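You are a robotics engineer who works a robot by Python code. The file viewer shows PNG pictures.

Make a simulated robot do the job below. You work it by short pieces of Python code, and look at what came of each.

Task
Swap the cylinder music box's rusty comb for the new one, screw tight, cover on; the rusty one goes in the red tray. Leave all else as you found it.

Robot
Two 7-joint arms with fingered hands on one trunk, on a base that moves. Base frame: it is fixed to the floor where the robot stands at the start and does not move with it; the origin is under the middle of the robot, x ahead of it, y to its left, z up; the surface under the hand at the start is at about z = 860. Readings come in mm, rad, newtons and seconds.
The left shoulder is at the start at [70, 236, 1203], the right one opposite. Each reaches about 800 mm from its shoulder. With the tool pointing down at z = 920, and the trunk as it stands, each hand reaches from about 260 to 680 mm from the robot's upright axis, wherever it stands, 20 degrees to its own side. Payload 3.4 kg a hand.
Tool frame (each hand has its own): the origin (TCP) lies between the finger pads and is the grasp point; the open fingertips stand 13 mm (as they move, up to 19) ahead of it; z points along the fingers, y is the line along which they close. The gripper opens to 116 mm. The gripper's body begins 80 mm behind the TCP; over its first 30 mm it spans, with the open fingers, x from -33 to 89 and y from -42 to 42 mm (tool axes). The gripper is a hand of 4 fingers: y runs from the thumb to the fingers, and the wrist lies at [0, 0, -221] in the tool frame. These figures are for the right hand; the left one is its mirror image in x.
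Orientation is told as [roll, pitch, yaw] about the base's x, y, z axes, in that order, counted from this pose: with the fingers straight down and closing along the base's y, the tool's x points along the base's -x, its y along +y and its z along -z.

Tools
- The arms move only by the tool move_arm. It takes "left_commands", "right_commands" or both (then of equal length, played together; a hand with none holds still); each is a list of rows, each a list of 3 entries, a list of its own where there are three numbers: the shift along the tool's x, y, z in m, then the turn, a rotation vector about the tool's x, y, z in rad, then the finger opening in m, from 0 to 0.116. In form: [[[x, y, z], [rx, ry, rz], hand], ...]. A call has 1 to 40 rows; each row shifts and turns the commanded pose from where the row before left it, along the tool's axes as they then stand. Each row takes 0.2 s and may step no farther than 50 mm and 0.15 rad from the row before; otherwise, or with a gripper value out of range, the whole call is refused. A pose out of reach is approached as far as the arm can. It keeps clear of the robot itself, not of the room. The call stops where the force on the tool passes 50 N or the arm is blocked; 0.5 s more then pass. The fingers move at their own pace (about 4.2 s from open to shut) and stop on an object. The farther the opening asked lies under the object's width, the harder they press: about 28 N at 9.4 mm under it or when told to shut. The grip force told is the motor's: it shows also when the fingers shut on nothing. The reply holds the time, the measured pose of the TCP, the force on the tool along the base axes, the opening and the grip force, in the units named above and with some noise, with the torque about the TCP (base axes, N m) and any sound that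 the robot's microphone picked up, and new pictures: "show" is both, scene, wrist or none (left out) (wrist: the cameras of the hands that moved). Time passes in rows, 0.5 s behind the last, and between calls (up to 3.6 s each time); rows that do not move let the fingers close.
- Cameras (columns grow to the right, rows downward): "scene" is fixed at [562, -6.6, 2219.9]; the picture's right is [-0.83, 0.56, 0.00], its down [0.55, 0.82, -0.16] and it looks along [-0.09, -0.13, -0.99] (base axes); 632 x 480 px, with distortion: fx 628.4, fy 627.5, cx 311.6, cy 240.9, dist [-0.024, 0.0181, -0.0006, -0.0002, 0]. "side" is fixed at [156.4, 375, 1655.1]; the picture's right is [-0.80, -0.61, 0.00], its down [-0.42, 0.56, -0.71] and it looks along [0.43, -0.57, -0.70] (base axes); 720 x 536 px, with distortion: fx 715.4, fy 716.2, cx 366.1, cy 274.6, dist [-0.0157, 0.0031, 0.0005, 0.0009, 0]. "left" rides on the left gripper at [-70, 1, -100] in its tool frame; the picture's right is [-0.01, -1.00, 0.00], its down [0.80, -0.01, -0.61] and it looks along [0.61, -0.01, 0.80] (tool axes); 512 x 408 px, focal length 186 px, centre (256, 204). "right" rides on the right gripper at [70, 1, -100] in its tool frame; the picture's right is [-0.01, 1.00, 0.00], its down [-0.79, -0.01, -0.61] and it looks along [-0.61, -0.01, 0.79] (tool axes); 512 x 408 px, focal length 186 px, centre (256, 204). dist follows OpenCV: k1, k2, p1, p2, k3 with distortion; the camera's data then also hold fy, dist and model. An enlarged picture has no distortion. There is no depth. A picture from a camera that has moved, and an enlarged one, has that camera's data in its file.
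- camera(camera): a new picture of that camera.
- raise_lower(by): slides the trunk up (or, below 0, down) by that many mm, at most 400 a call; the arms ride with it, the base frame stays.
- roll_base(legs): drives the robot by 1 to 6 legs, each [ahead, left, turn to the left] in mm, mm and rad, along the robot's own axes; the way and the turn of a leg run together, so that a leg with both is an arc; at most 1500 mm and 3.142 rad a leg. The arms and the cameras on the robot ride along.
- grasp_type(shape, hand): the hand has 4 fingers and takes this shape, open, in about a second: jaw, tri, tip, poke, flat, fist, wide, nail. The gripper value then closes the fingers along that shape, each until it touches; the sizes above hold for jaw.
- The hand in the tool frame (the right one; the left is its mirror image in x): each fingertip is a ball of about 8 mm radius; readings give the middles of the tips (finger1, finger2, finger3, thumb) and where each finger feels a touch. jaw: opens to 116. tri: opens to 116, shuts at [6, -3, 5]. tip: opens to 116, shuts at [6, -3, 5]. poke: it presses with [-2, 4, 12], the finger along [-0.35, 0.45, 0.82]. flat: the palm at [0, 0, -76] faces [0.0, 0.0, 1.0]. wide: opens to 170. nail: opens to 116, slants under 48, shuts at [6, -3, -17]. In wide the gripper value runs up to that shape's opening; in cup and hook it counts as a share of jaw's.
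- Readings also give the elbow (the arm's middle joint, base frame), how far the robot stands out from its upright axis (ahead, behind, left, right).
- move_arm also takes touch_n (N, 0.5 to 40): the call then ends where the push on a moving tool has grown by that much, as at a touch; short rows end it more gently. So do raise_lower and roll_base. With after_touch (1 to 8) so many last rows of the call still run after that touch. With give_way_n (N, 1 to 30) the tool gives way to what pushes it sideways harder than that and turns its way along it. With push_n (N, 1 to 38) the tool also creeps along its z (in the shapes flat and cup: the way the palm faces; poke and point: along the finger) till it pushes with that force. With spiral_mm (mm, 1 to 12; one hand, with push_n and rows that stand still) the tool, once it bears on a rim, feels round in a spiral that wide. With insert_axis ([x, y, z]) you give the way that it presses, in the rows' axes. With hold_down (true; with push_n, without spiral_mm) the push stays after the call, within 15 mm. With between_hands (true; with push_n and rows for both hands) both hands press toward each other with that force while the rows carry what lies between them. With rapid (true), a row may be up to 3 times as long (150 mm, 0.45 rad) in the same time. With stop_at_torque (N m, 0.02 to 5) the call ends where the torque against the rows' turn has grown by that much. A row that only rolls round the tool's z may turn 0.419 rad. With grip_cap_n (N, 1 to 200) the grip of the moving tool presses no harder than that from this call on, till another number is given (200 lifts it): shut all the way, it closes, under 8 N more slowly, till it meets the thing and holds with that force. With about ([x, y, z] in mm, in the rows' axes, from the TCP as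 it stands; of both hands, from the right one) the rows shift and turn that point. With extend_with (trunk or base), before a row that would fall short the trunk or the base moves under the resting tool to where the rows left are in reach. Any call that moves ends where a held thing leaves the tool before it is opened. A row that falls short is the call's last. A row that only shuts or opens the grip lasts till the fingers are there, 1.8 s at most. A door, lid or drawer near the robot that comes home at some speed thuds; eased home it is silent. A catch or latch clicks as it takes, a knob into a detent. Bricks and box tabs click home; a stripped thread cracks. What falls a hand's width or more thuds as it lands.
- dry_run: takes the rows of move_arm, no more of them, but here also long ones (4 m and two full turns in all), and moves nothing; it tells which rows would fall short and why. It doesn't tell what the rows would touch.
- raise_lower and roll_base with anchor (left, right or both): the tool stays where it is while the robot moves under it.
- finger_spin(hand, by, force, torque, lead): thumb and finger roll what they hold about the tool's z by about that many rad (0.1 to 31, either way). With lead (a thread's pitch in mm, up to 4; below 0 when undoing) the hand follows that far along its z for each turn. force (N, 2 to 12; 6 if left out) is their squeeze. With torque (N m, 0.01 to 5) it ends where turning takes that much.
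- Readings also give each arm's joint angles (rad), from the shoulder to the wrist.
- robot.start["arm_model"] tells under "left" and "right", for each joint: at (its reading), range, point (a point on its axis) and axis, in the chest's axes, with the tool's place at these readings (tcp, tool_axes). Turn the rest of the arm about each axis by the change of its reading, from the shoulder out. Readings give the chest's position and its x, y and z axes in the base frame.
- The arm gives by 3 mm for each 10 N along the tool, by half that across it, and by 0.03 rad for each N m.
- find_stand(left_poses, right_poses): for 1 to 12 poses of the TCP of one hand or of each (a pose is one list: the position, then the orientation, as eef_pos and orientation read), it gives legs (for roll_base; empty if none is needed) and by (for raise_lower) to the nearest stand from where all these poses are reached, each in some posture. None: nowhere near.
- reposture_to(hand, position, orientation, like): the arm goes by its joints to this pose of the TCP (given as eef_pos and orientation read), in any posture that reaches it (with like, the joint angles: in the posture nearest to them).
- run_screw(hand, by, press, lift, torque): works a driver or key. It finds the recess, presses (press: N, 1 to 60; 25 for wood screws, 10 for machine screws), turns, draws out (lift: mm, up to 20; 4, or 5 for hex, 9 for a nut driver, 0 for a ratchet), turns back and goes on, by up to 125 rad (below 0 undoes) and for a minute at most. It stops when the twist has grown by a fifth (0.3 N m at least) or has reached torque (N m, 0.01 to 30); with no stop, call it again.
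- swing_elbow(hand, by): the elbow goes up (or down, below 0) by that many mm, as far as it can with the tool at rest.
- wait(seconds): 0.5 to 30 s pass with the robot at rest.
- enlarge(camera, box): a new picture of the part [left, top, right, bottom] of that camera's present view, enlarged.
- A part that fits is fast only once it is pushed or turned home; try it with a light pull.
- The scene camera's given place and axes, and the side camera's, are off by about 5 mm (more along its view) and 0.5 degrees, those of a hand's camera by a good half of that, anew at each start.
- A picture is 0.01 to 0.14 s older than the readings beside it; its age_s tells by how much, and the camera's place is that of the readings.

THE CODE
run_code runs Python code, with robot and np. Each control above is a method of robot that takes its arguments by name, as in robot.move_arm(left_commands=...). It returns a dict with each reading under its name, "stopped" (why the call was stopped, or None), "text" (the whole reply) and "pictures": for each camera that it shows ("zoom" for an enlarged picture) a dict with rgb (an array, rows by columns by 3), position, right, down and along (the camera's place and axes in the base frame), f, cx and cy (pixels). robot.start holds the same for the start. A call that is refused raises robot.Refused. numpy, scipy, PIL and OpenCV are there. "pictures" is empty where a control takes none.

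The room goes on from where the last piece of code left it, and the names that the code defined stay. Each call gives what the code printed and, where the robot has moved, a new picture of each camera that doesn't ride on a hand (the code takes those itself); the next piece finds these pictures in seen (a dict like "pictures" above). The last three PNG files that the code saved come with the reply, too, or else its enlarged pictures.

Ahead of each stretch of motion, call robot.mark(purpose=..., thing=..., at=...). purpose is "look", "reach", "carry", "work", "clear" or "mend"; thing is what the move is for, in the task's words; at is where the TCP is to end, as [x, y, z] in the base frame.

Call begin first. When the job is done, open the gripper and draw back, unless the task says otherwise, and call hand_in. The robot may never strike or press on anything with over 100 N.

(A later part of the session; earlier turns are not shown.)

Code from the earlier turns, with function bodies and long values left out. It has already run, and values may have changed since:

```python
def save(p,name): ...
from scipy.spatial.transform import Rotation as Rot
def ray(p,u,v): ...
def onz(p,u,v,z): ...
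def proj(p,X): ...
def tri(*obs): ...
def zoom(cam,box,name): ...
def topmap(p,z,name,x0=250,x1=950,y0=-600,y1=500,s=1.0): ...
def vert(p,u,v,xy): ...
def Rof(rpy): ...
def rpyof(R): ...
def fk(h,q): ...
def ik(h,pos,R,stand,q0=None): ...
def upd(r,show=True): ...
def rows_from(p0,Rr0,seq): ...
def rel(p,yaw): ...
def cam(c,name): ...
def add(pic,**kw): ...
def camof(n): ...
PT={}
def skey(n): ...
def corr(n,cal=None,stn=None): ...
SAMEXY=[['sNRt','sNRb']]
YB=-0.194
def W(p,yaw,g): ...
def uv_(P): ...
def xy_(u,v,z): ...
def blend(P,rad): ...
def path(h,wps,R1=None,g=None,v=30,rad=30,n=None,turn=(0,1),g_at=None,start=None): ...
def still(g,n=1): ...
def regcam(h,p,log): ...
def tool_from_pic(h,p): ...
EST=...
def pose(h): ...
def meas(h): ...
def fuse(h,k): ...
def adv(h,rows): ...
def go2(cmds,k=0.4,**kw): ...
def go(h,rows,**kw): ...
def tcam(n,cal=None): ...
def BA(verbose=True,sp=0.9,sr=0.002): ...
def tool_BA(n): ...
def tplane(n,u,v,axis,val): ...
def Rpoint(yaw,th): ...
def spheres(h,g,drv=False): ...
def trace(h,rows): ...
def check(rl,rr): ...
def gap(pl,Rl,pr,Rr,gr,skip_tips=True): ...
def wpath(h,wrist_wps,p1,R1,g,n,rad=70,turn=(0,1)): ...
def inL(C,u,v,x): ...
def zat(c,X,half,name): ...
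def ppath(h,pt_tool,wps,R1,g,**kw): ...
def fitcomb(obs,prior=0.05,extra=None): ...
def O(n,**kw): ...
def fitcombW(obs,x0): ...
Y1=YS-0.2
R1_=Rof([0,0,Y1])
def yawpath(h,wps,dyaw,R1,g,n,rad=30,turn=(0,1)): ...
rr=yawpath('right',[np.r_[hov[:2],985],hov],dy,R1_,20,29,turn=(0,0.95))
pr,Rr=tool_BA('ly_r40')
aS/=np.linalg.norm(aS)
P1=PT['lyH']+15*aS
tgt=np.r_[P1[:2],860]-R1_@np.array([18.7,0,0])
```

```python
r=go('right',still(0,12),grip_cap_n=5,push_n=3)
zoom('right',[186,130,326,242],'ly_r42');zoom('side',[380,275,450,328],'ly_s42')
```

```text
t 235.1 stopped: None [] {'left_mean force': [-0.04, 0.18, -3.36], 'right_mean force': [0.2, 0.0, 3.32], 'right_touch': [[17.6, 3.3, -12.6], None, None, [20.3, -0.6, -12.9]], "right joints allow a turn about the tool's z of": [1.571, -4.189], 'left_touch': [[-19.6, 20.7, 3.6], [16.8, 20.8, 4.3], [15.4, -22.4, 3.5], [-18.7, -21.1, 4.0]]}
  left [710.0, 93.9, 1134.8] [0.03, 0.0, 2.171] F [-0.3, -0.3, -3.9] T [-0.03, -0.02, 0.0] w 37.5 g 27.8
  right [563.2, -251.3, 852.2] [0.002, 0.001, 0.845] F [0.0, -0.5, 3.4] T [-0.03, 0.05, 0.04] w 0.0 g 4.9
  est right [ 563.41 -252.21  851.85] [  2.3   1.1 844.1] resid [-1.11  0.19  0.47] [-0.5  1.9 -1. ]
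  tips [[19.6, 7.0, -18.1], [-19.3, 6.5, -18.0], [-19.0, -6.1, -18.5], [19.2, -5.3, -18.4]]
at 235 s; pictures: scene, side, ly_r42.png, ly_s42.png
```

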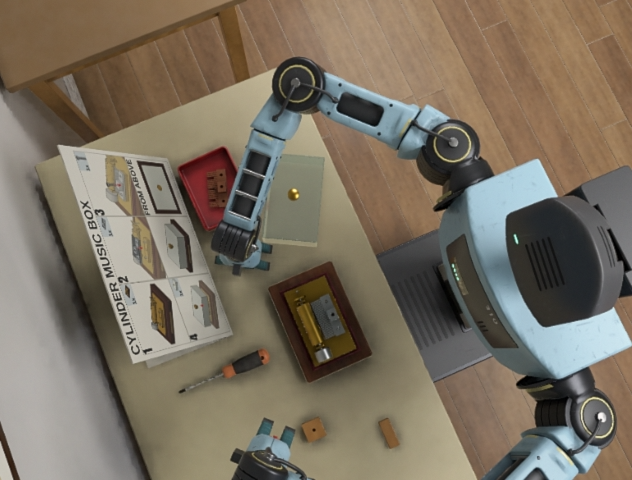

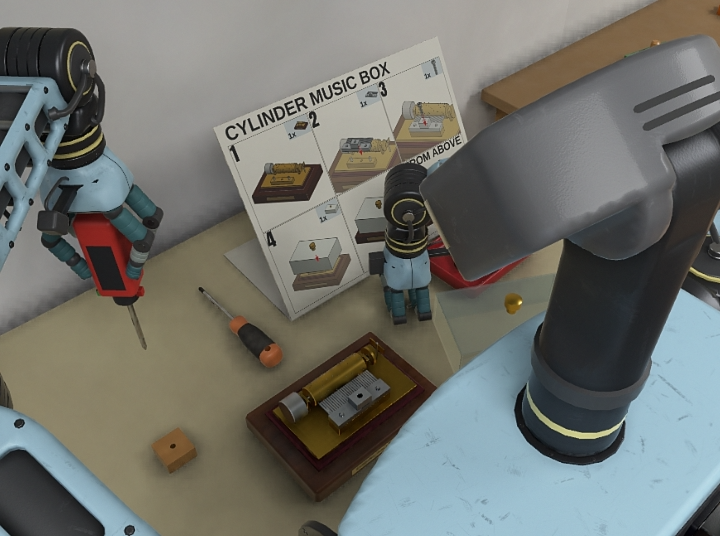

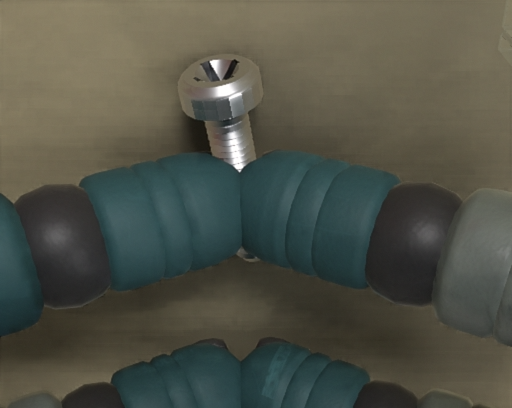

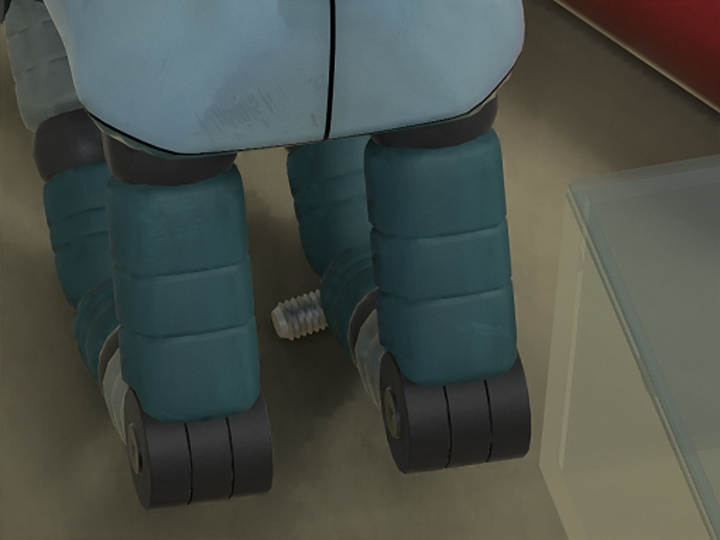

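```python
r=go('right',[[[0,0,-0.004],[0,0,0],0.0]]*2)
zoom('right',[186,130,326,242],'ly_r43');zoom('side',[380,275,450,328],'ly_s43');zoom('right',[222,205,282,253],'nail_r43')
```

```text
t 235.9 stopped: None [] {'right_touch': [[17.2, 3.3, -10.5], None, None, [16.9, -0.3, -9.9]], 'left_touch': [[-18.3, 21.3, 4.0], [16.1, 19.4, 4.2], [14.5, -22.0, 3.8], [-19.0, -21.7, 3.3]], "right joints allow a turn about the tool's z of": [1.571, -4.189]}
  left [709.9, 93.7, 1135.0] [0.03, 0.0, 2.171] F [0.5, 0.6, -3.4] T [-0.01, -0.04, -0.03] w 37.5 g 28.4
  right [562.2, -252.0, 858.5] [0.002, 0.0, 0.845] F [-0.9, 0.5, -0.8] T [0.01, 0.0, -0.02] w 0.0 g 5.3
  est right [ 563.11 -252.13  859.25] [  1.6   0.4 844.3] resid [-0.8   0.22 -1.51] [ 0.2 -2.4  0.6]
  tips [[18.9, 6.3, -17.9], [-19.3, 6.5, -18.0], [-19.0, -6.1, -18.5], [19.1, -4.5, -18.3]]
at 236 s; pictures: scene, side, ly_r43.png, ly_s43.png, nail_r43.png
```

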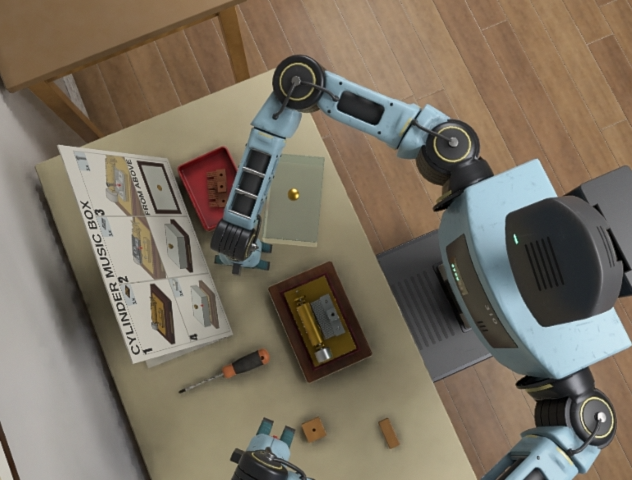

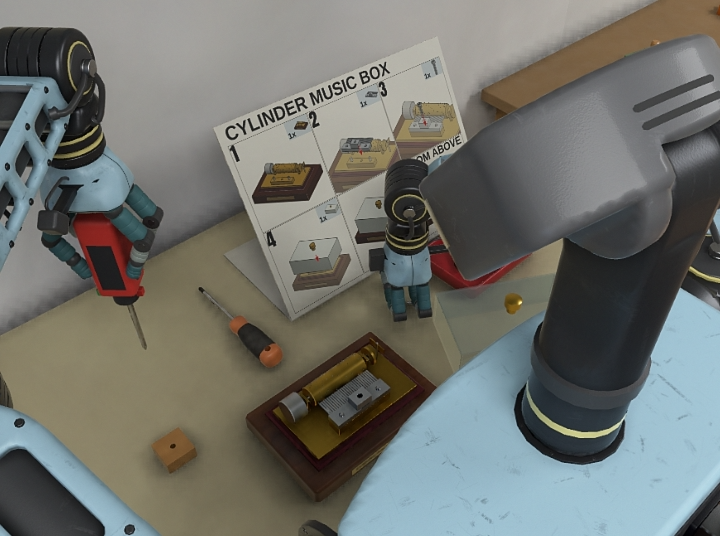

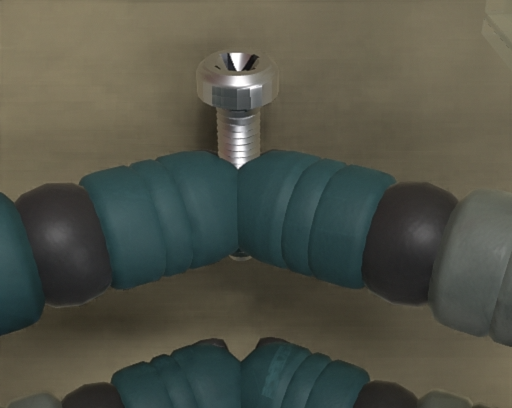

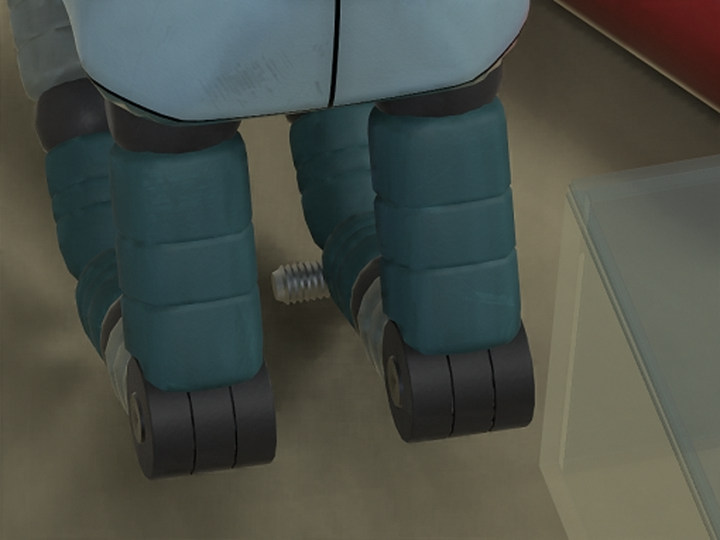

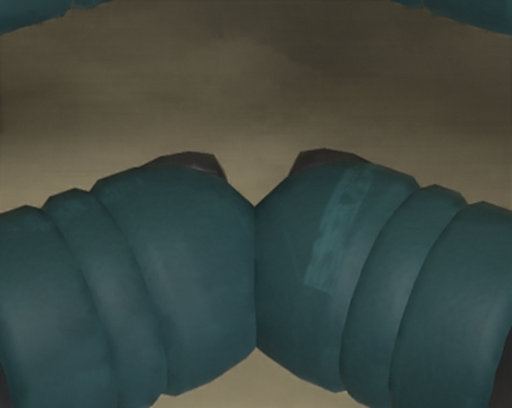

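```python
print(tplane('ly_r43',237,85,2,-12.7),tplane('ly_r43',240,253,2,-12.7))
R2_=Rof([0,0,YB]); P2=xy_(634,-115,858); tgt=P2-R2_@np.array([19,0,0])
pr,Rr=pose('right')
rr=yawpath('right',[pr+[0,0,30],tgt+[0,0,30],tgt],YB-Y1,R2_,0,18,rad=15,turn=(0.22,0.8))
def knuckles(p,R): return np.array([uv_(p+R@np.array([x,y,-28])) for x in(30,-30) for y in(78,-78)])
for p,R,g in trace('right',rr): print(uv_(p).round(),knuckles(p,R).round().tolist())
print(max(np.linalg.norm(r[1]) for r in rr),robot.dry_run(right_commands=rr)['text'])
```

```text
[ 34.25   0.62 -12.7 ] [  6.72   0.43 -12.7 ]
[ 601. -139.  860.] [[519.0, -125.0, 889.0], [653.0, -204.0, 888.0], [549.0, -73.0, 889.0], [684.0, -153.0, 888.0]]
[ 601. -139.  864.] [[519.0, -125.0, 892.0], [653.0, -204.0, 892.0], [549.0, -73.0, 892.0], [684.0, -153.0, 892.0]]
[ 601. -139.  870.] [[519.0, -125.0, 898.0], [653.0, -204.0, 897.0], [549.0, -73.0, 898.0], [684.0, -153.0, 897.0]]
[ 601. -139.  876.] [[519.0, -123.0, 905.0], [652.0, -205.0, 904.0], [551.0, -72.0, 905.0], [683.0, -154.0, 904.0]]
[ 604. -138.  883.] [[523.0, -117.0, 911.0], [650.0, -207.0, 911.0], [558.0, -68.0, 911.0], [685.0, -159.0, 911.0]]
[ 609. -135.  887.] [[530.0, -106.0, 915.0], [647.0, -210.0, 915.0], [570.0, -61.0, 915.0], [687.0, -165.0, 915.0]]
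[ 615. -133.  888.] [[541.0, -93.0, 916.0], [643.0, -211.0, 916.0], [586.0, -54.0, 916.0], [688.0, -172.0, 916.0]]
[ 621. -130.  889.] [[553.0, -81.0, 917.0], [639.0, -211.0, 917.0], [603.0, -48.0, 917.0], [689.0, -178.0, 917.0]]
[ 627. -127.  889.] [[566.0, -70.0, 917.0], [635.0, -210.0, 917.0], [620.0, -44.0, 917.0], [688.0, -184.0, 917.0]]
[ 633. -124.  888.] [[580.0, -60.0, 916.0], [630.0, -207.0, 916.0], [637.0, -40.0, 916.0], [687.0, -188.0, 916.0]]
[ 640. -121.  888.] [[595.0, -50.0, 916.0], [625.0, -203.0, 916.0], [654.0, -39.0, 916.0], [684.0, -192.0, 916.0]]
[ 646. -118.  886.] [[609.0, -43.0, 914.0], [623.0, -199.0, 914.0], [669.0, -38.0, 914.0], [682.0, -193.0, 914.0]]
[ 651. -116.  882.] [[619.0, -39.0, 910.0], [622.0, -195.0, 910.0], [679.0, -37.0, 910.0], [682.0, -193.0, 910.0]]
[ 653. -115.  875.] [[623.0, -37.0, 903.0], [623.0, -193.0, 903.0], [683.0, -37.0, 903.0], [683.0, -193.0, 903.0]]
[ 653. -115.  868.] [[623.0, -37.0, 896.0], [623.0, -193.0, 896.0], [683.0, -37.0, 896.0], [683.0, -193.0, 896.0]]
[ 653. -115.  863.] [[623.0, -37.0, 891.0], [623.0, -193.0, 891.0], [683.0, -37.0, 891.0], [683.0, -193.0, 891.0]]
[ 653. -115.  859.] [[623.0, -37.0, 887.0], [623.0, -193.0, 887.0], [683.0, -37.0, 887.0], [683.0, -193.0, 887.0]]
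[ 653. -115.  858.] [[623.0, -37.0, 886.0], [623.0, -193.0, 886.0], [683.0, -37.0, 886.0], [683.0, -193.0, 886.0]]
0.1297895938379311 every row is in reach
right fingertips at the last pose, as now bent (base frame): [[601.0, -230.0, 875.0], [638.0, -237.0, 875.0], [636.0, -249.0, 875.0], [599.0, -240.0, 875.0]]
at 236 s; pictures: scene, side
```

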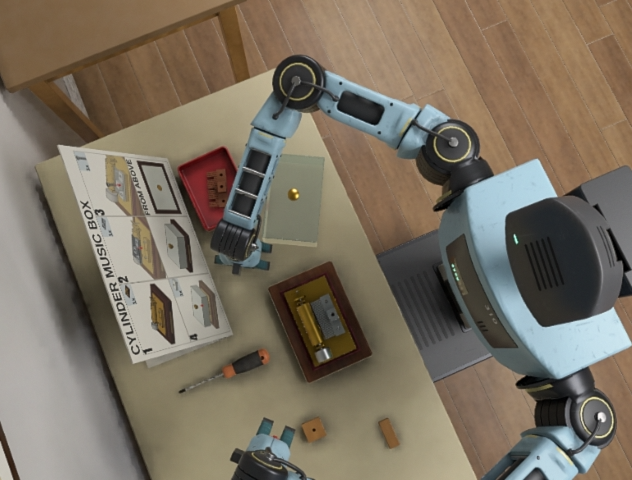

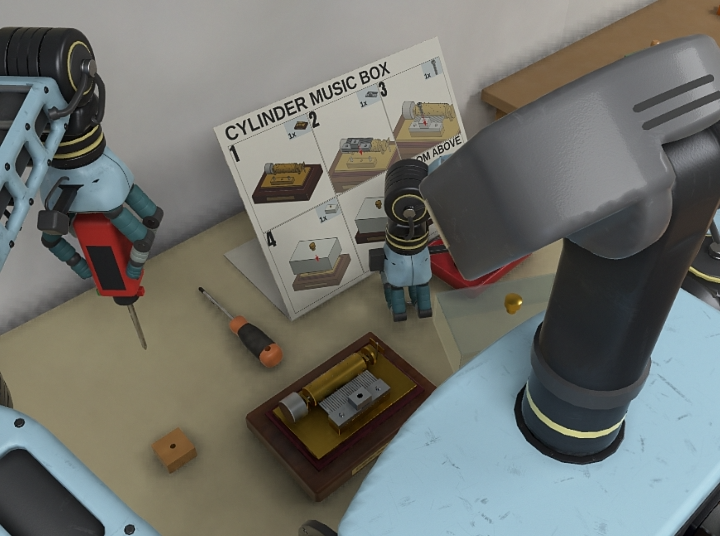

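```python
P2=xy_(634.5,-131,858); tgt=P2-R2_@np.array([19,0,0])
robot.mark(purpose="mend",thing="comb screw",at=list(map(float,tgt-[0,0,6])))
rr=yawpath('right',[pr+[0,0,30],tgt+[0,0,30],tgt],YB-Y1,R2_,0,18,rad=15,turn=(0.22,0.8))
r=go('right',rr,k=0.6)
zoom('right',[186,130,326,242],'ly_r44')
if not r['stopped']:
    r=go('right',[[[0,0,0.001],[0,0,0],0.0]]*6,touch_n=2)
cam('right','R45');zoom('right',[186,130,326,242],'ly_r45')
```

```text
t 239.9 stopped: None [] {'right_touch': [[16.6, 3.6, -10.4], None, None, [16.7, -1.4, -9.9]], 'left_touch': [[-18.9, 21.1, 3.6], [16.9, 19.1, 4.2], [15.1, -21.9, 4.1], [-18.4, -22.0, 3.7]], "right joints allow a turn about the tool's z of": [0.698, -5.236]}
  left [710.1, 93.7, 1134.8] [0.03, 0.0, 2.171] F [0.5, 1.0, -3.1] T [0.02, 0.01, 0.03] w 37.5 g 28.3
  right [615.8, -254.6, 857.8] [-0.001, -0.003, -0.192] F [-0.6, 0.1, -0.8] T [0.0, 0.0, -0.01] w 0.0 g 4.6
  est right [ 615.22 -254.47  857.54] [  -0.9   -2.  -193.5] resid [-1.28  0.1  -0.77] [-2.1 -3.   0.9]
  tips [[18.9, 6.3, -17.9], [-19.3, 6.5, -18.0], [-19.0, -6.1, -18.5], [19.1, -4.5, -18.3]]
t 241.8 stopped: stopped in row 6 (right hand): the force on the tool changed by as much as was asked; the commanded pose now lies on the row's line, as far along as the tool got [] {'right_touch': [[15.6, 2.8, -10.6], None, None, [16.7, -1.0, -11.2]], 'stopped in row 6 (right hand)': "the force on the tool changed by as much as was asked; the commanded pose now lies on the row's line, as far along as the tool got", 'left_touch': [[-19.2, 20.9, 3.5], [16.2, 20.0, 3.7], [14.5, -22.0, 3.9], [-19.1, -20.7, 3.6]], "right joints allow a turn about the tool's z of": [0.698, -5.236]}
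  left [710.1, 93.7, 1134.8] [0.03, 0.0, 2.171] F [-0.2, 1.0, -3.7] T [-0.03, -0.01, -0.04] w 37.5 g 27.9
  right [616.2, -254.3, 852.8] [-0.001, -0.002, -0.192] F [-1.8, -0.1, 1.2] T [-0.01, -0.01, 0.01] w 0.0 g 5.1
  est right [ 616.21 -254.53  852.99] [  -1.7   -2.9 -192.8] resid [ 0.99 -0.05  1.45] [-0.9 -0.7  0.7]
  tips [[18.9, 6.3, -17.9], [-19.3, 6.5, -18.0], [-19.0, -6.1, -18.5], [19.1, -4.5, -18.3]]
at 242 s; pictures: scene, side, ly_r44.png, R45.png, ly_r45.png
```

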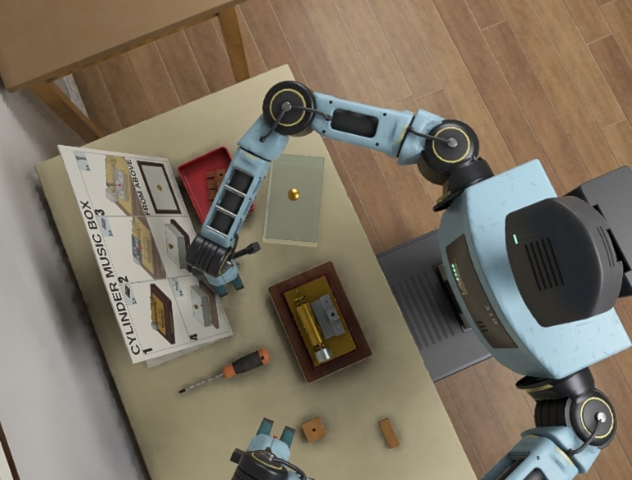

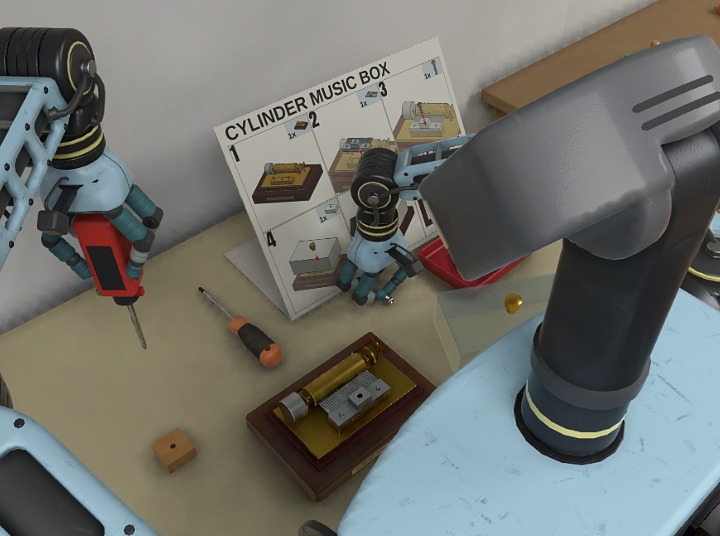

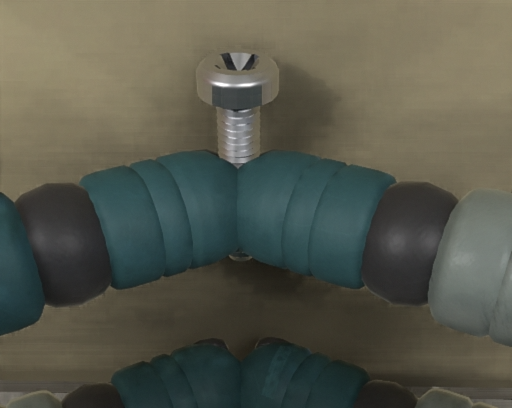

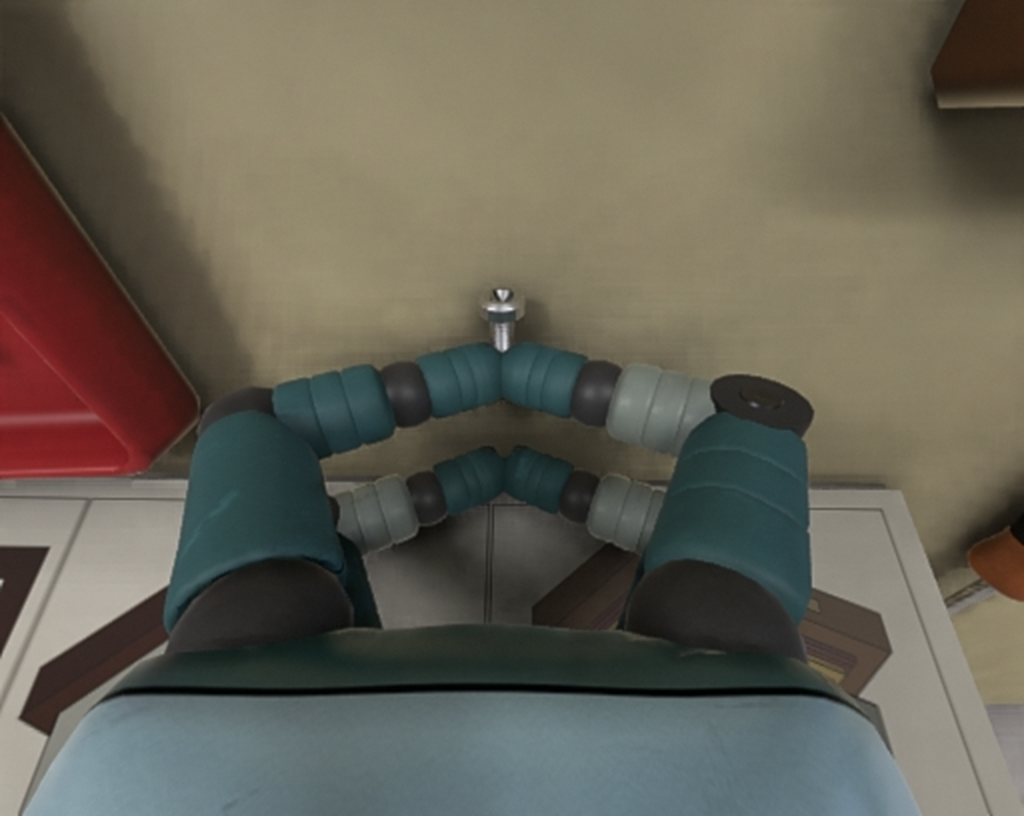

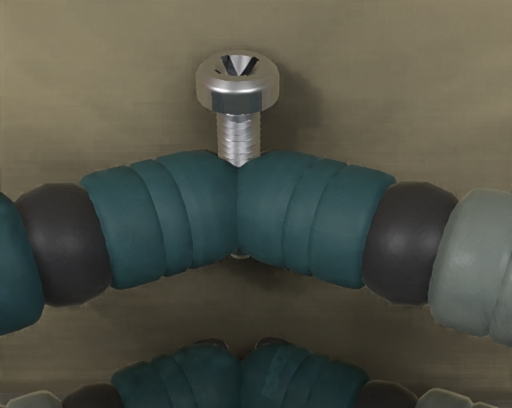

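```python
r=go('right',still(18,3),grip_cap_n=200)
zoom('right',[186,130,326,242],'ly_r46')
print('box corner',tplane('R45',466,37,2,-7.2),tplane('R45',469,54,2,-7.2),tplane('R45',511,54,2,-25))
print('tray corner',tplane('R45',99,204,2,-7.2))
```

```text
t 243.3 stopped: None [] {'right_mean force': [-0.14, 0.23, 0.18], 'left_mean force': [0.19, 0.1, -3.15], 'left_touch': [[-19.2, 21.2, 3.4], [17.3, 19.7, 3.7], [15.4, -22.6, 3.7], [-19.0, -21.4, 3.8]], "right joints allow a turn about the tool's z of": [0.698, -5.236]}
  left [710.2, 93.7, 1134.8] [0.03, 0.0, 2.171] F [0.2, -1.4, -2.7] T [-0.03, 0.0, -0.02] w 37.5 g 28.0
  right [616.0, -254.0, 852.6] [-0.001, -0.003, -0.192] F [0.0, -0.1, 0.2] T [-0.01, 0.01, -0.01] w 17.7 g 0.1
  est right [ 616.13 -254.41  852.92] [  -1.7   -3.3 -192.9] resid [-0.21  0.29 -0.17] [-0.1 -1.  -0.1]
  tips [[19.1, 17.0, -16.8], [-18.5, 16.2, -18.0], [-19.4, -17.2, -19.0], [18.8, -16.6, -17.3]]
box corner [76.11 80.86 -7.2 ] [71.2  85.32 -7.2 ] [ 70.71  82.46 -25.  ]
tray corner [ -0.13 -94.8   -7.2 ]
at 243 s; pictures: scene, side, ly_r46.png
```

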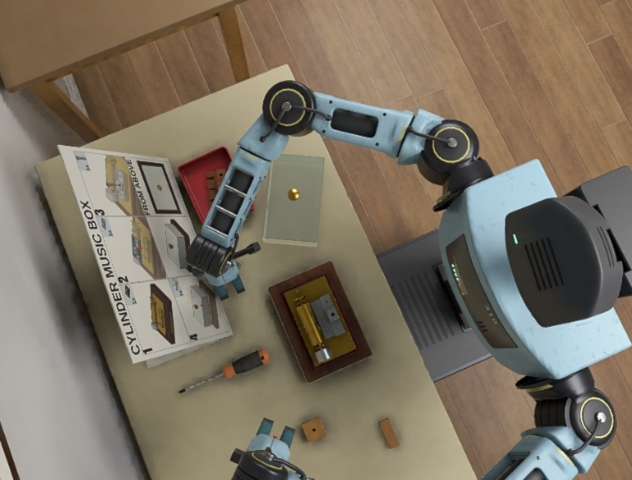

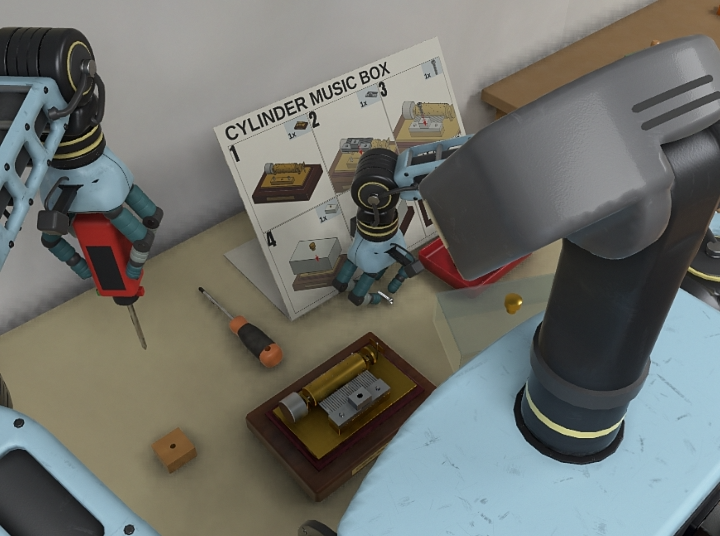

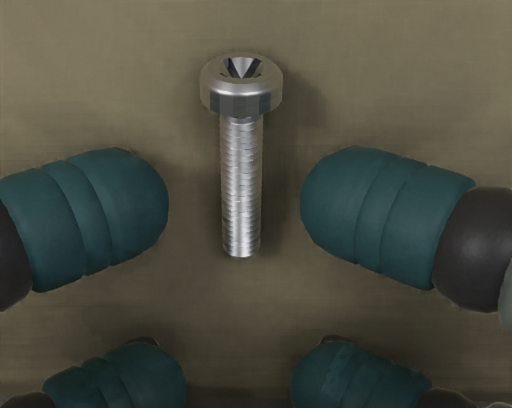

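```python
pr,Rr=pose('right'); e=pr+R2_@np.array([42.3,0,0])
robot.mark(purpose="mend",thing="comb screw",at=list(map(float,e)))
r=go('right',path('right',[pr+R2_@np.array([6,0,-6]),e+R2_@np.array([-4,0,-6]),e+[0,0,2]],R2_,g=18,n=8,rad=6))
r=go('right',[[[0,0,0.001],[0,0,0],0.018]]*6,touch_n=3)
zoom('right',[196,170,316,266],'ly_r47');zoom('side',[345,265,425,325],'ly_s47')
```

```text
t 245.4 stopped: None [] {'left_touch': [[-19.0, 20.2, 4.2], [17.2, 19.6, 3.8], [15.0, -21.8, 4.0], [-19.2, -21.9, 3.7]], "right joints allow a turn about the tool's z of": [0.524, -5.236]}
  left [710.1, 93.6, 1134.7] [0.03, 0.0, 2.171] F [0.1, -0.8, -2.8] T [0.01, -0.04, 0.02] w 37.5 g 27.6
  right [573.8, -246.5, 855.5] [0.002, 0.002, -0.194] F [0.2, 1.1, 0.8] T [-0.03, -0.02, -0.01] w 17.7 g 0.0
  est right [ 574.19 -246.51  854.82] [   0.8    1.1 -194.1] resid [-1.09 -0.62 -0.25] [ 2.4  2.4 -0.2]
  tips [[19.1, 17.0, -16.8], [-18.5, 16.2, -18.0], [-19.4, -17.2, -19.0], [18.8, -16.6, -17.3]]
t 247.2 stopped: stopped in row 6 (right hand): the force on the tool changed by as much as was asked; the commanded pose now lies on the row's line, as far along as the tool got [] {'right_touch': [None, None, None, [13.6, -15.3, -8.3]], 'stopped in row 6 (right hand)': "the force on the tool changed by as much as was asked; the commanded pose now lies on the row's line, as far along as the tool got", 'left_touch': [[-18.9, 21.1, 3.5], [17.8, 20.1, 4.5], [14.7, -22.3, 4.6], [-19.1, -21.0, 3.1]], "right joints allow a turn about the tool's z of": [0.524, -5.236]}
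  left [710.2, 93.7, 1134.6] [0.03, 0.0, 2.171] F [-0.1, 0.1, -2.8] T [-0.02, 0.02, -0.06] w 37.5 g 28.2
  right [574.4, -245.4, 851.7] [0.002, 0.004, -0.194] F [-0.2, 0.2, 1.4] T [0.01, 0.03, 0.01] w 18.5 g 0.0
  est right [ 573.99 -246.24  851.56] [   1.4    4.7 -193.9] resid [-0.2   0.26  2.74] [1.3 3.4 0.2]
  tips [[19.1, 17.0, -16.8], [-18.5, 16.2, -18.0], [-19.4, -17.2, -19.0], [18.8, -16.6, -17.3]]
at 247 s; pictures: scene, side, ly_r47.png, ly_s47.png
```

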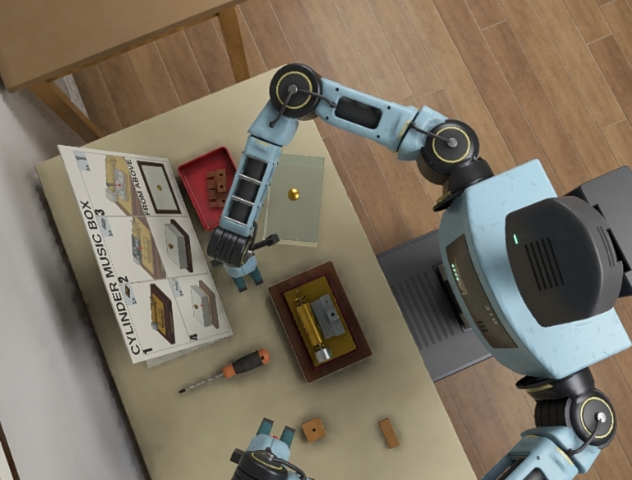

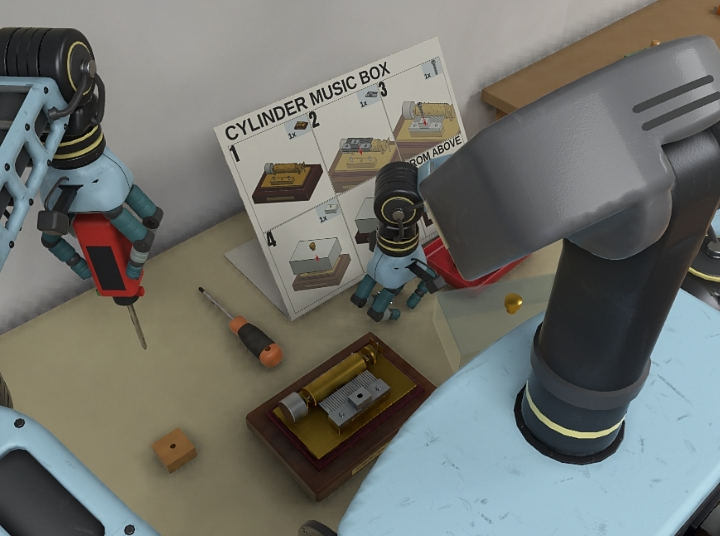

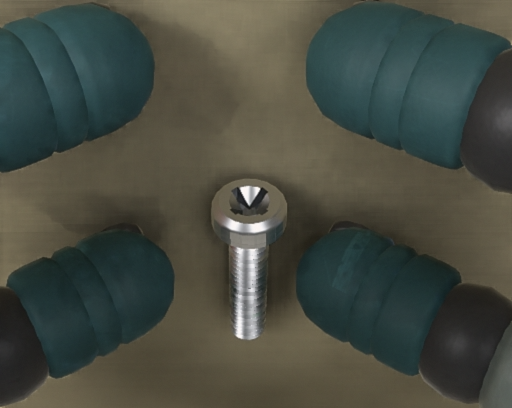

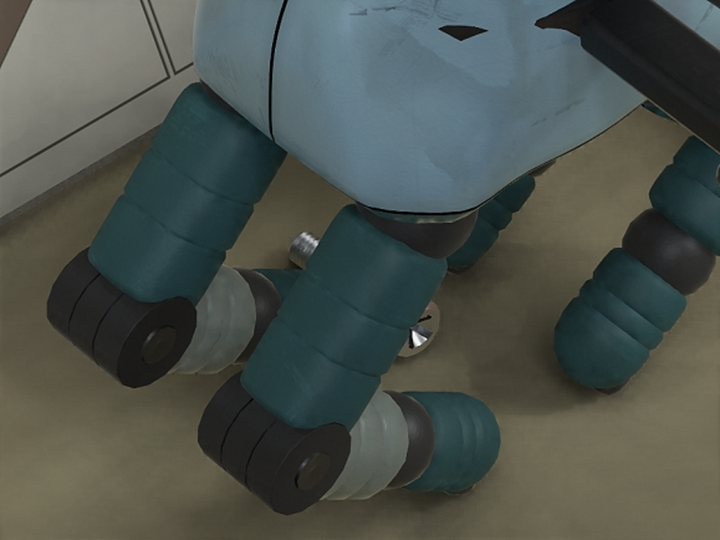

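```python
print(tplane('ly_r47',249,212,2,-13.5),tplane('ly_r47',248,333,2,-11.3))
r=go('right',[[[0,0.0007,0],[0,0,0],0.0]]*2+still(0,11),grip_cap_n=5,push_n=3)
zoom('right',[196,170,316,266],'ly_r48')
r=go('right',[[[0,0,-0.004],[0,0,0],0.0]]*2)
zoom('right',[196,170,316,266],'ly_r49');zoom('side',[345,265,425,325],'ly_s49')
```

```text
[ -8.33   1.82 -13.5 ] [-38.12   1.26 -11.3 ]
t 250.8 stopped: None [] {'left_mean force': [0.04, -0.06, -3.14], 'right_mean force': [-0.91, -0.57, 2.8], 'right_touch': [None, [-18.2, 0.6, -15.0], [-18.2, -3.7, -14.9], None], "right joints allow a turn about the tool's z of": [0.524, -5.236], 'left_touch': [[-19.5, 21.2, 4.1], [17.4, 19.6, 4.6], [14.6, -22.4, 4.2], [-19.2, -21.2, 3.0]]}
  left [709.8, 93.8, 1134.9] [0.03, 0.0, 2.171] F [-0.3, -0.4, -3.6] T [-0.03, -0.02, 0.0] w 37.5 g 28.2
  right [574.2, -243.6, 851.3] [0.002, 0.001, -0.194] F [-0.9, -0.5, 2.8] T [-0.06, -0.09, -0.04] w 0.0 g 2.8
  est right [ 574.5  -244.75  850.87] [   1.8    1.6 -194.2] resid [ 0.25  0.12 -0.69] [-0.2 -3.2 -0.3]
  tips [[18.9, 6.4, -17.5], [-19.0, 6.7, -17.4], [-18.5, -8.1, -19.9], [19.3, -7.7, -18.6]]
t 251.8 stopped: None [] {'left_touch': [[-19.5, 20.4, 3.1], [17.3, 20.4, 4.0], [14.7, -22.1, 4.0], [-18.8, -21.3, 3.5]], "right joints allow a turn about the tool's z of": [0.524, -5.236]}
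  left [710.1, 93.7, 1134.9] [0.03, 0.0, 2.171] F [-1.0, 0.1, -3.0] T [0.0, 0.01, -0.01] w 37.5 g 27.6
  right [573.6, -243.8, 856.5] [0.002, 0.002, -0.194] F [0.2, 0.1, 0.1] T [0.0, -0.03, -0.03] w 0.0 g 2.9
  est right [ 574.01 -244.67  858.28] [   2.1    2.5 -194.1] resid [-1.27  0.24 -1.48] [1.2 2.1 0.1]
  tips [[18.9, 6.4, -17.5], [-19.0, 5.4, -18.9], [-18.9, -7.1, -18.0], [19.3, -7.7, -18.6]]
at 252 s; pictures: scene, side, ly_r48.png, ly_r49.png, ly_s49.png
```

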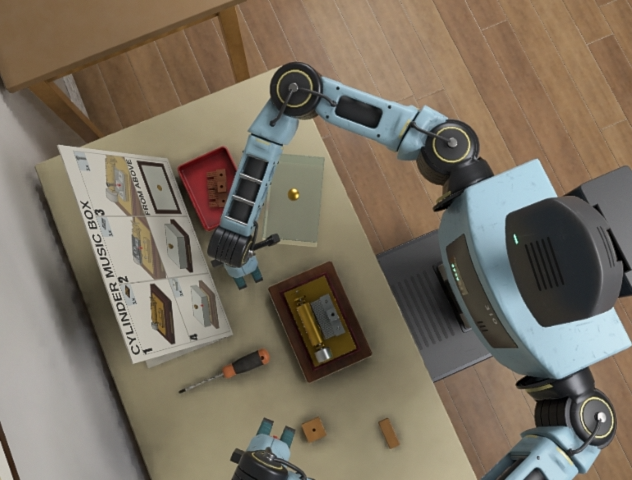

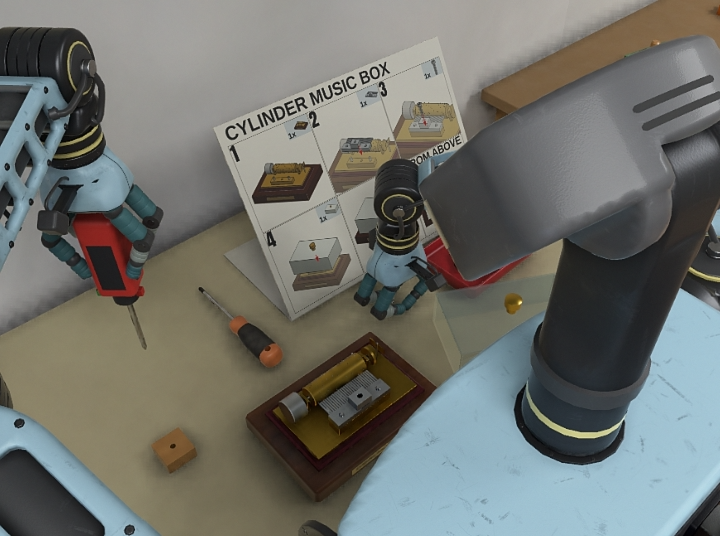

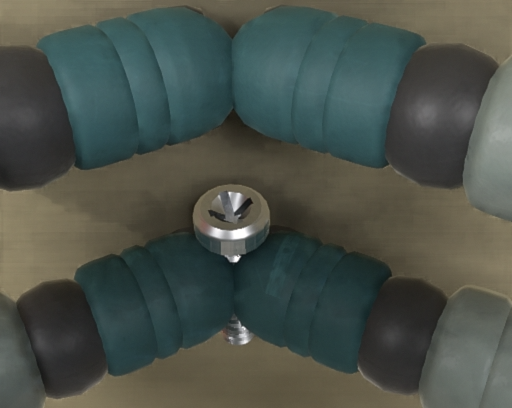

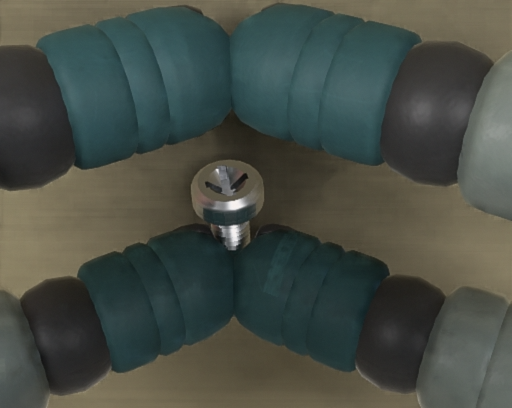

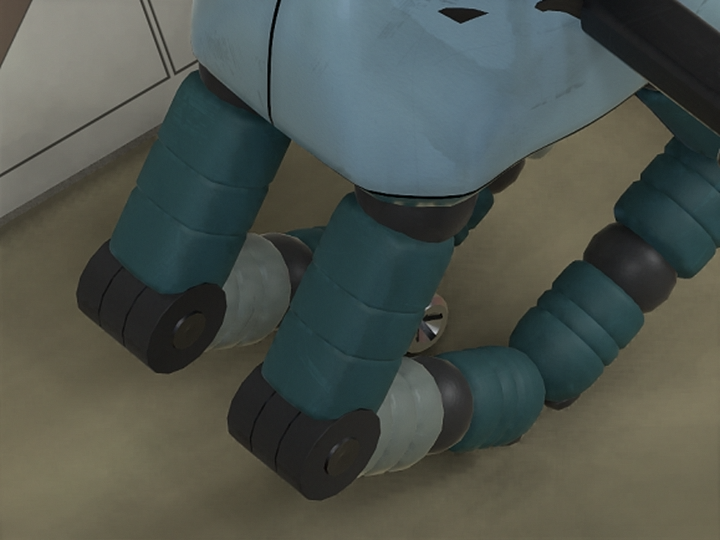

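```python
hx=tplane('ly_r49',228,194,2,-7.5); print(hx)
pr,Rr=pose('right'); PP=np.array([-19,-0.5,-9.0])
Rt_=Rr@Rot.from_rotvec([0,0.05,0]).as_matrix()
tg=pr+Rr@np.array([hx[0]-12.7,hx[1]+0.3,0]); tg[2]=862.5
robot.mark(purpose="mend",thing="comb screw",at=list(map(float,tg-Rt_@PP-[0,0,2])))
r=go('right',still(16,1)+ppath('right',PP,[tg],Rt_,16,n=3),grip_cap_n=200)
r=go('right',[[[0,0,0.001],[0,0,0],0.016]]*7,touch_n=3)
zoom('right',[196,170,316,266],'ly_r50')
```

```text
[-10.04  -1.47  -7.5 ]
t 253.9 stopped: None [] {'left_touch': [[-18.6, 21.3, 4.0], [17.6, 19.6, 4.2], [15.2, -22.1, 3.5], [-19.3, -21.4, 3.9]], "right joints allow a turn about the tool's z of": [0.698, -5.236]}
  left [710.0, 93.7, 1134.9] [0.03, 0.0, 2.171] F [-0.6, 0.3, -3.3] T [-0.01, 0.02, 0.01] w 37.5 g 28.4
  right [576.8, -245.7, 853.1] [0.002, 0.053, -0.192] F [0.0, -0.2, -0.1] T [0.02, 0.0, -0.02] w 15.5 g 0.1
  est right [ 577.02 -246.03  853.88] [   2.    52.9 -193.3] resid [-0.24 -0.23 -1.58] [-0.1  1.1  1.8]
  tips [[19.4, 15.8, -17.0], [-18.7, 16.0, -17.3], [-18.3, -16.0, -17.3], [19.2, -15.8, -17.0]]
t 255.4 stopped: stopped in row 5 (right hand): the force on the tool changed by as much as was asked; the commanded pose now lies on the row's line, as far along as the tool got [] {"right joints allow a turn about the tool's z of": [0.698, -5.236], 'left_touch': [[-19.2, 21.3, 4.0], [16.0, 20.9, 3.6], [15.8, -22.2, 4.9], [-19.3, -21.2, 4.1]], 'right_touch': [None, [-22.9, 13.1, -7.2], [-22.9, -12.7, -8.5], None], 'stopped in row 5 (right hand)': "the force on the tool changed by as much as was asked; the commanded pose now lies on the row's line, as far along as the tool got"}
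  left [710.0, 93.6, 1134.7] [0.03, 0.0, 2.171] F [-0.4, -0.4, -3.2] T [-0.03, 0.01, 0.01] w 37.5 g 27.8
  right [577.4, -245.5, 851.8] [0.0, 0.053, -0.192] F [-0.4, -0.5, 0.6] T [-0.01, -0.05, 0.02] w 15.6 g 0.1
  est right [ 577.08 -246.28  851.65] [   0.7   52.4 -192.6] resid [ 0.42 -0.33  4.76] [-1.4 -0.2  0.8]
  tips [[19.4, 15.8, -17.0], [-19.5, 16.1, -17.6], [-18.3, -15.9, -18.5], [19.2, -15.8, -17.0]]
at 255 s; pictures: scene, side, ly_r50.png
```

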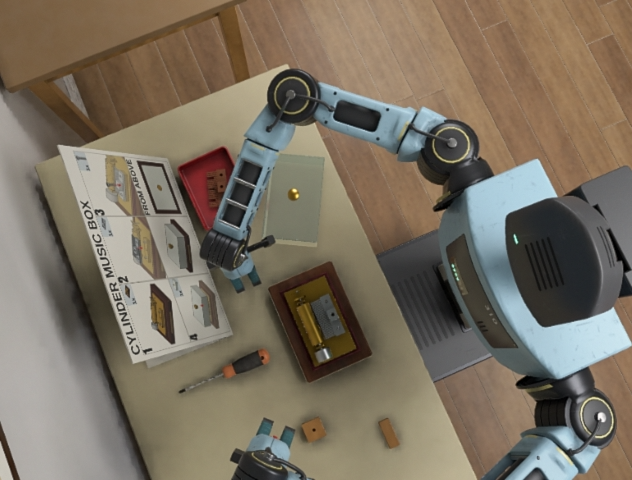

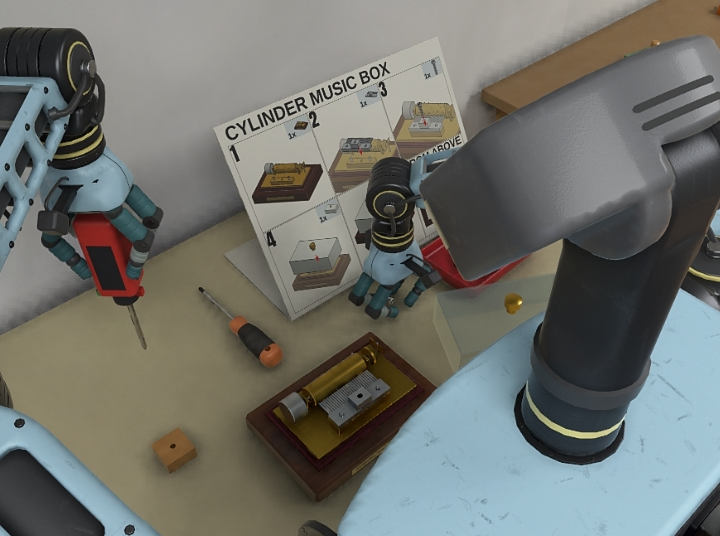

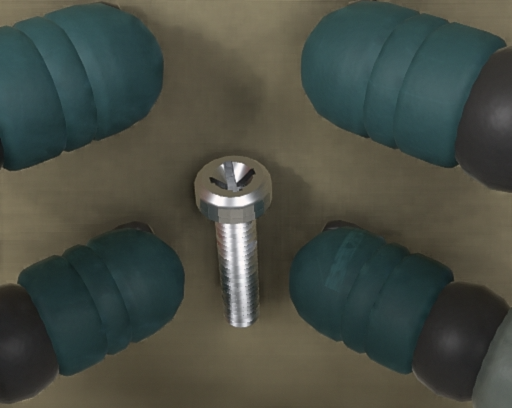

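```python
r=go('right',still(0,12),grip_cap_n=8,push_n=4.5)
zoom('right',[196,170,316,266],'ly_r51')
```

```text
t 258.4 stopped: None [] {'left_mean force': [-0.13, 0.01, -3.37], 'right_mean force': [0.1, -0.68, 3.01], 'right_touch': [None, [-20.1, 3.3, -13.4], [-19.2, -2.3, -14.4], None], "right joints allow a turn about the tool's z of": [0.698, -5.236], 'left_touch': [[-19.0, 21.1, 4.4], [17.7, 20.7, 4.3], [15.1, -22.3, 4.5], [-19.2, -20.8, 3.0]]}
  left [709.6, 94.0, 1135.0] [0.03, 0.0, 2.171] F [-0.8, 0.3, -3.6] T [0.01, 0.0, 0.01] w 37.5 g 28.1
  right [577.0, -245.4, 851.7] [0.001, 0.051, -0.193] F [-0.5, 0.0, 5.0] T [0.0, -0.06, -0.02] w 0.0 g 2.5
  est right [ 577.13 -245.4   851.32] [   1.7   50.3 -194.6] resid [ 0.06  0.88 -0.33] [ 0.6 -2.3 -2. ]
  tips [[19.3, 6.7, -18.1], [-18.2, 8.1, -18.8], [-18.3, -7.2, -18.4], [19.2, -7.7, -18.0]]
at 258 s; pictures: scene, side, ly_r51.png
```

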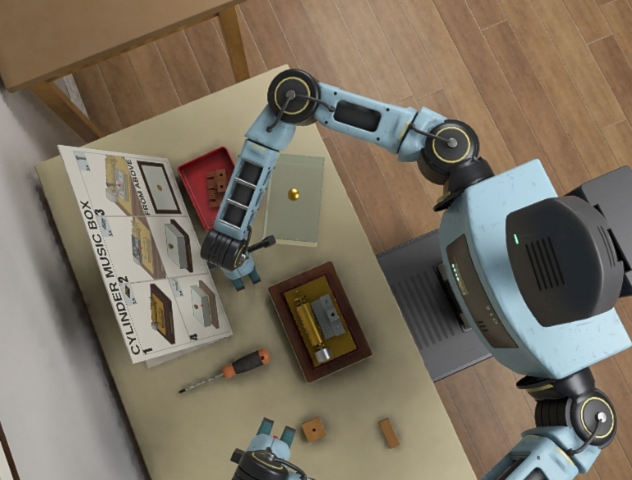

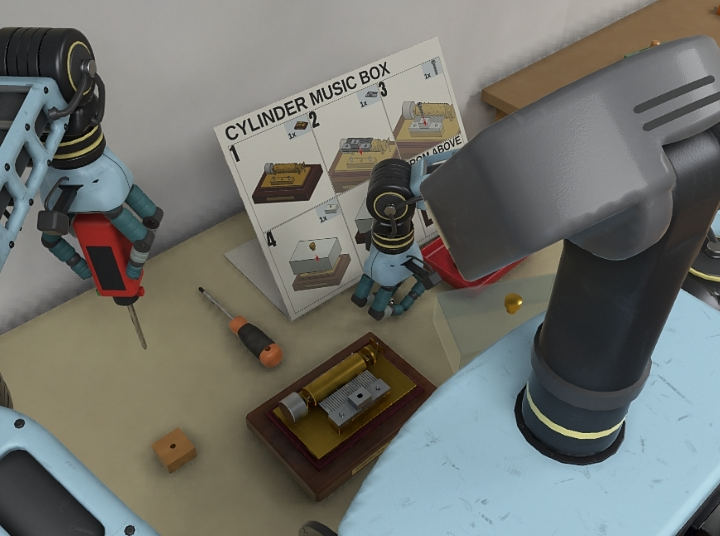

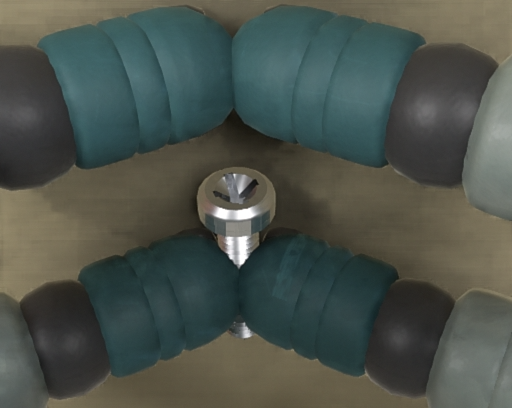

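```python
r=go('right',still(0,8),grip_cap_n=14)
zoom('right',[196,170,316,266],'ly_r52')
```

```text
t 260.1 stopped: None [] {'left_mean force': [0.06, -0.08, -3.33], 'right_mean force': [-0.86, -0.63, 4.7], 'right_touch': [None, [-20.9, 2.5, -14.0], [-18.7, -1.6, -13.8], None], "right joints allow a turn about the tool's z of": [0.698, -5.236], 'left_touch': [[-19.0, 20.9, 4.3], [16.8, 19.1, 4.1], [14.9, -22.0, 3.2], [-19.7, -20.8, 3.9]]}
  left [709.8, 94.0, 1135.0] [0.03, 0.0, 2.171] F [0.5, -0.6, -2.0] T [-0.02, 0.04, -0.04] w 37.5 g 27.8
  right [577.1, -245.4, 851.6] [0.001, 0.048, -0.191] F [-0.3, -1.0, 5.6] T [0.01, -0.1, 0.0] w 0.0 g 3.2
  est right [ 577.16 -245.4   851.29] [   1.8   49.6 -194.1] resid [ 0.08  0.01 -0.08] [-0.3 -1.8  1.1]
  tips [[19.3, 6.7, -18.1], [-18.7, 6.8, -19.3], [-18.3, -7.2, -18.4], [19.2, -7.7, -18.0]]
at 260 s; pictures: scene, side, ly_r52.png
```

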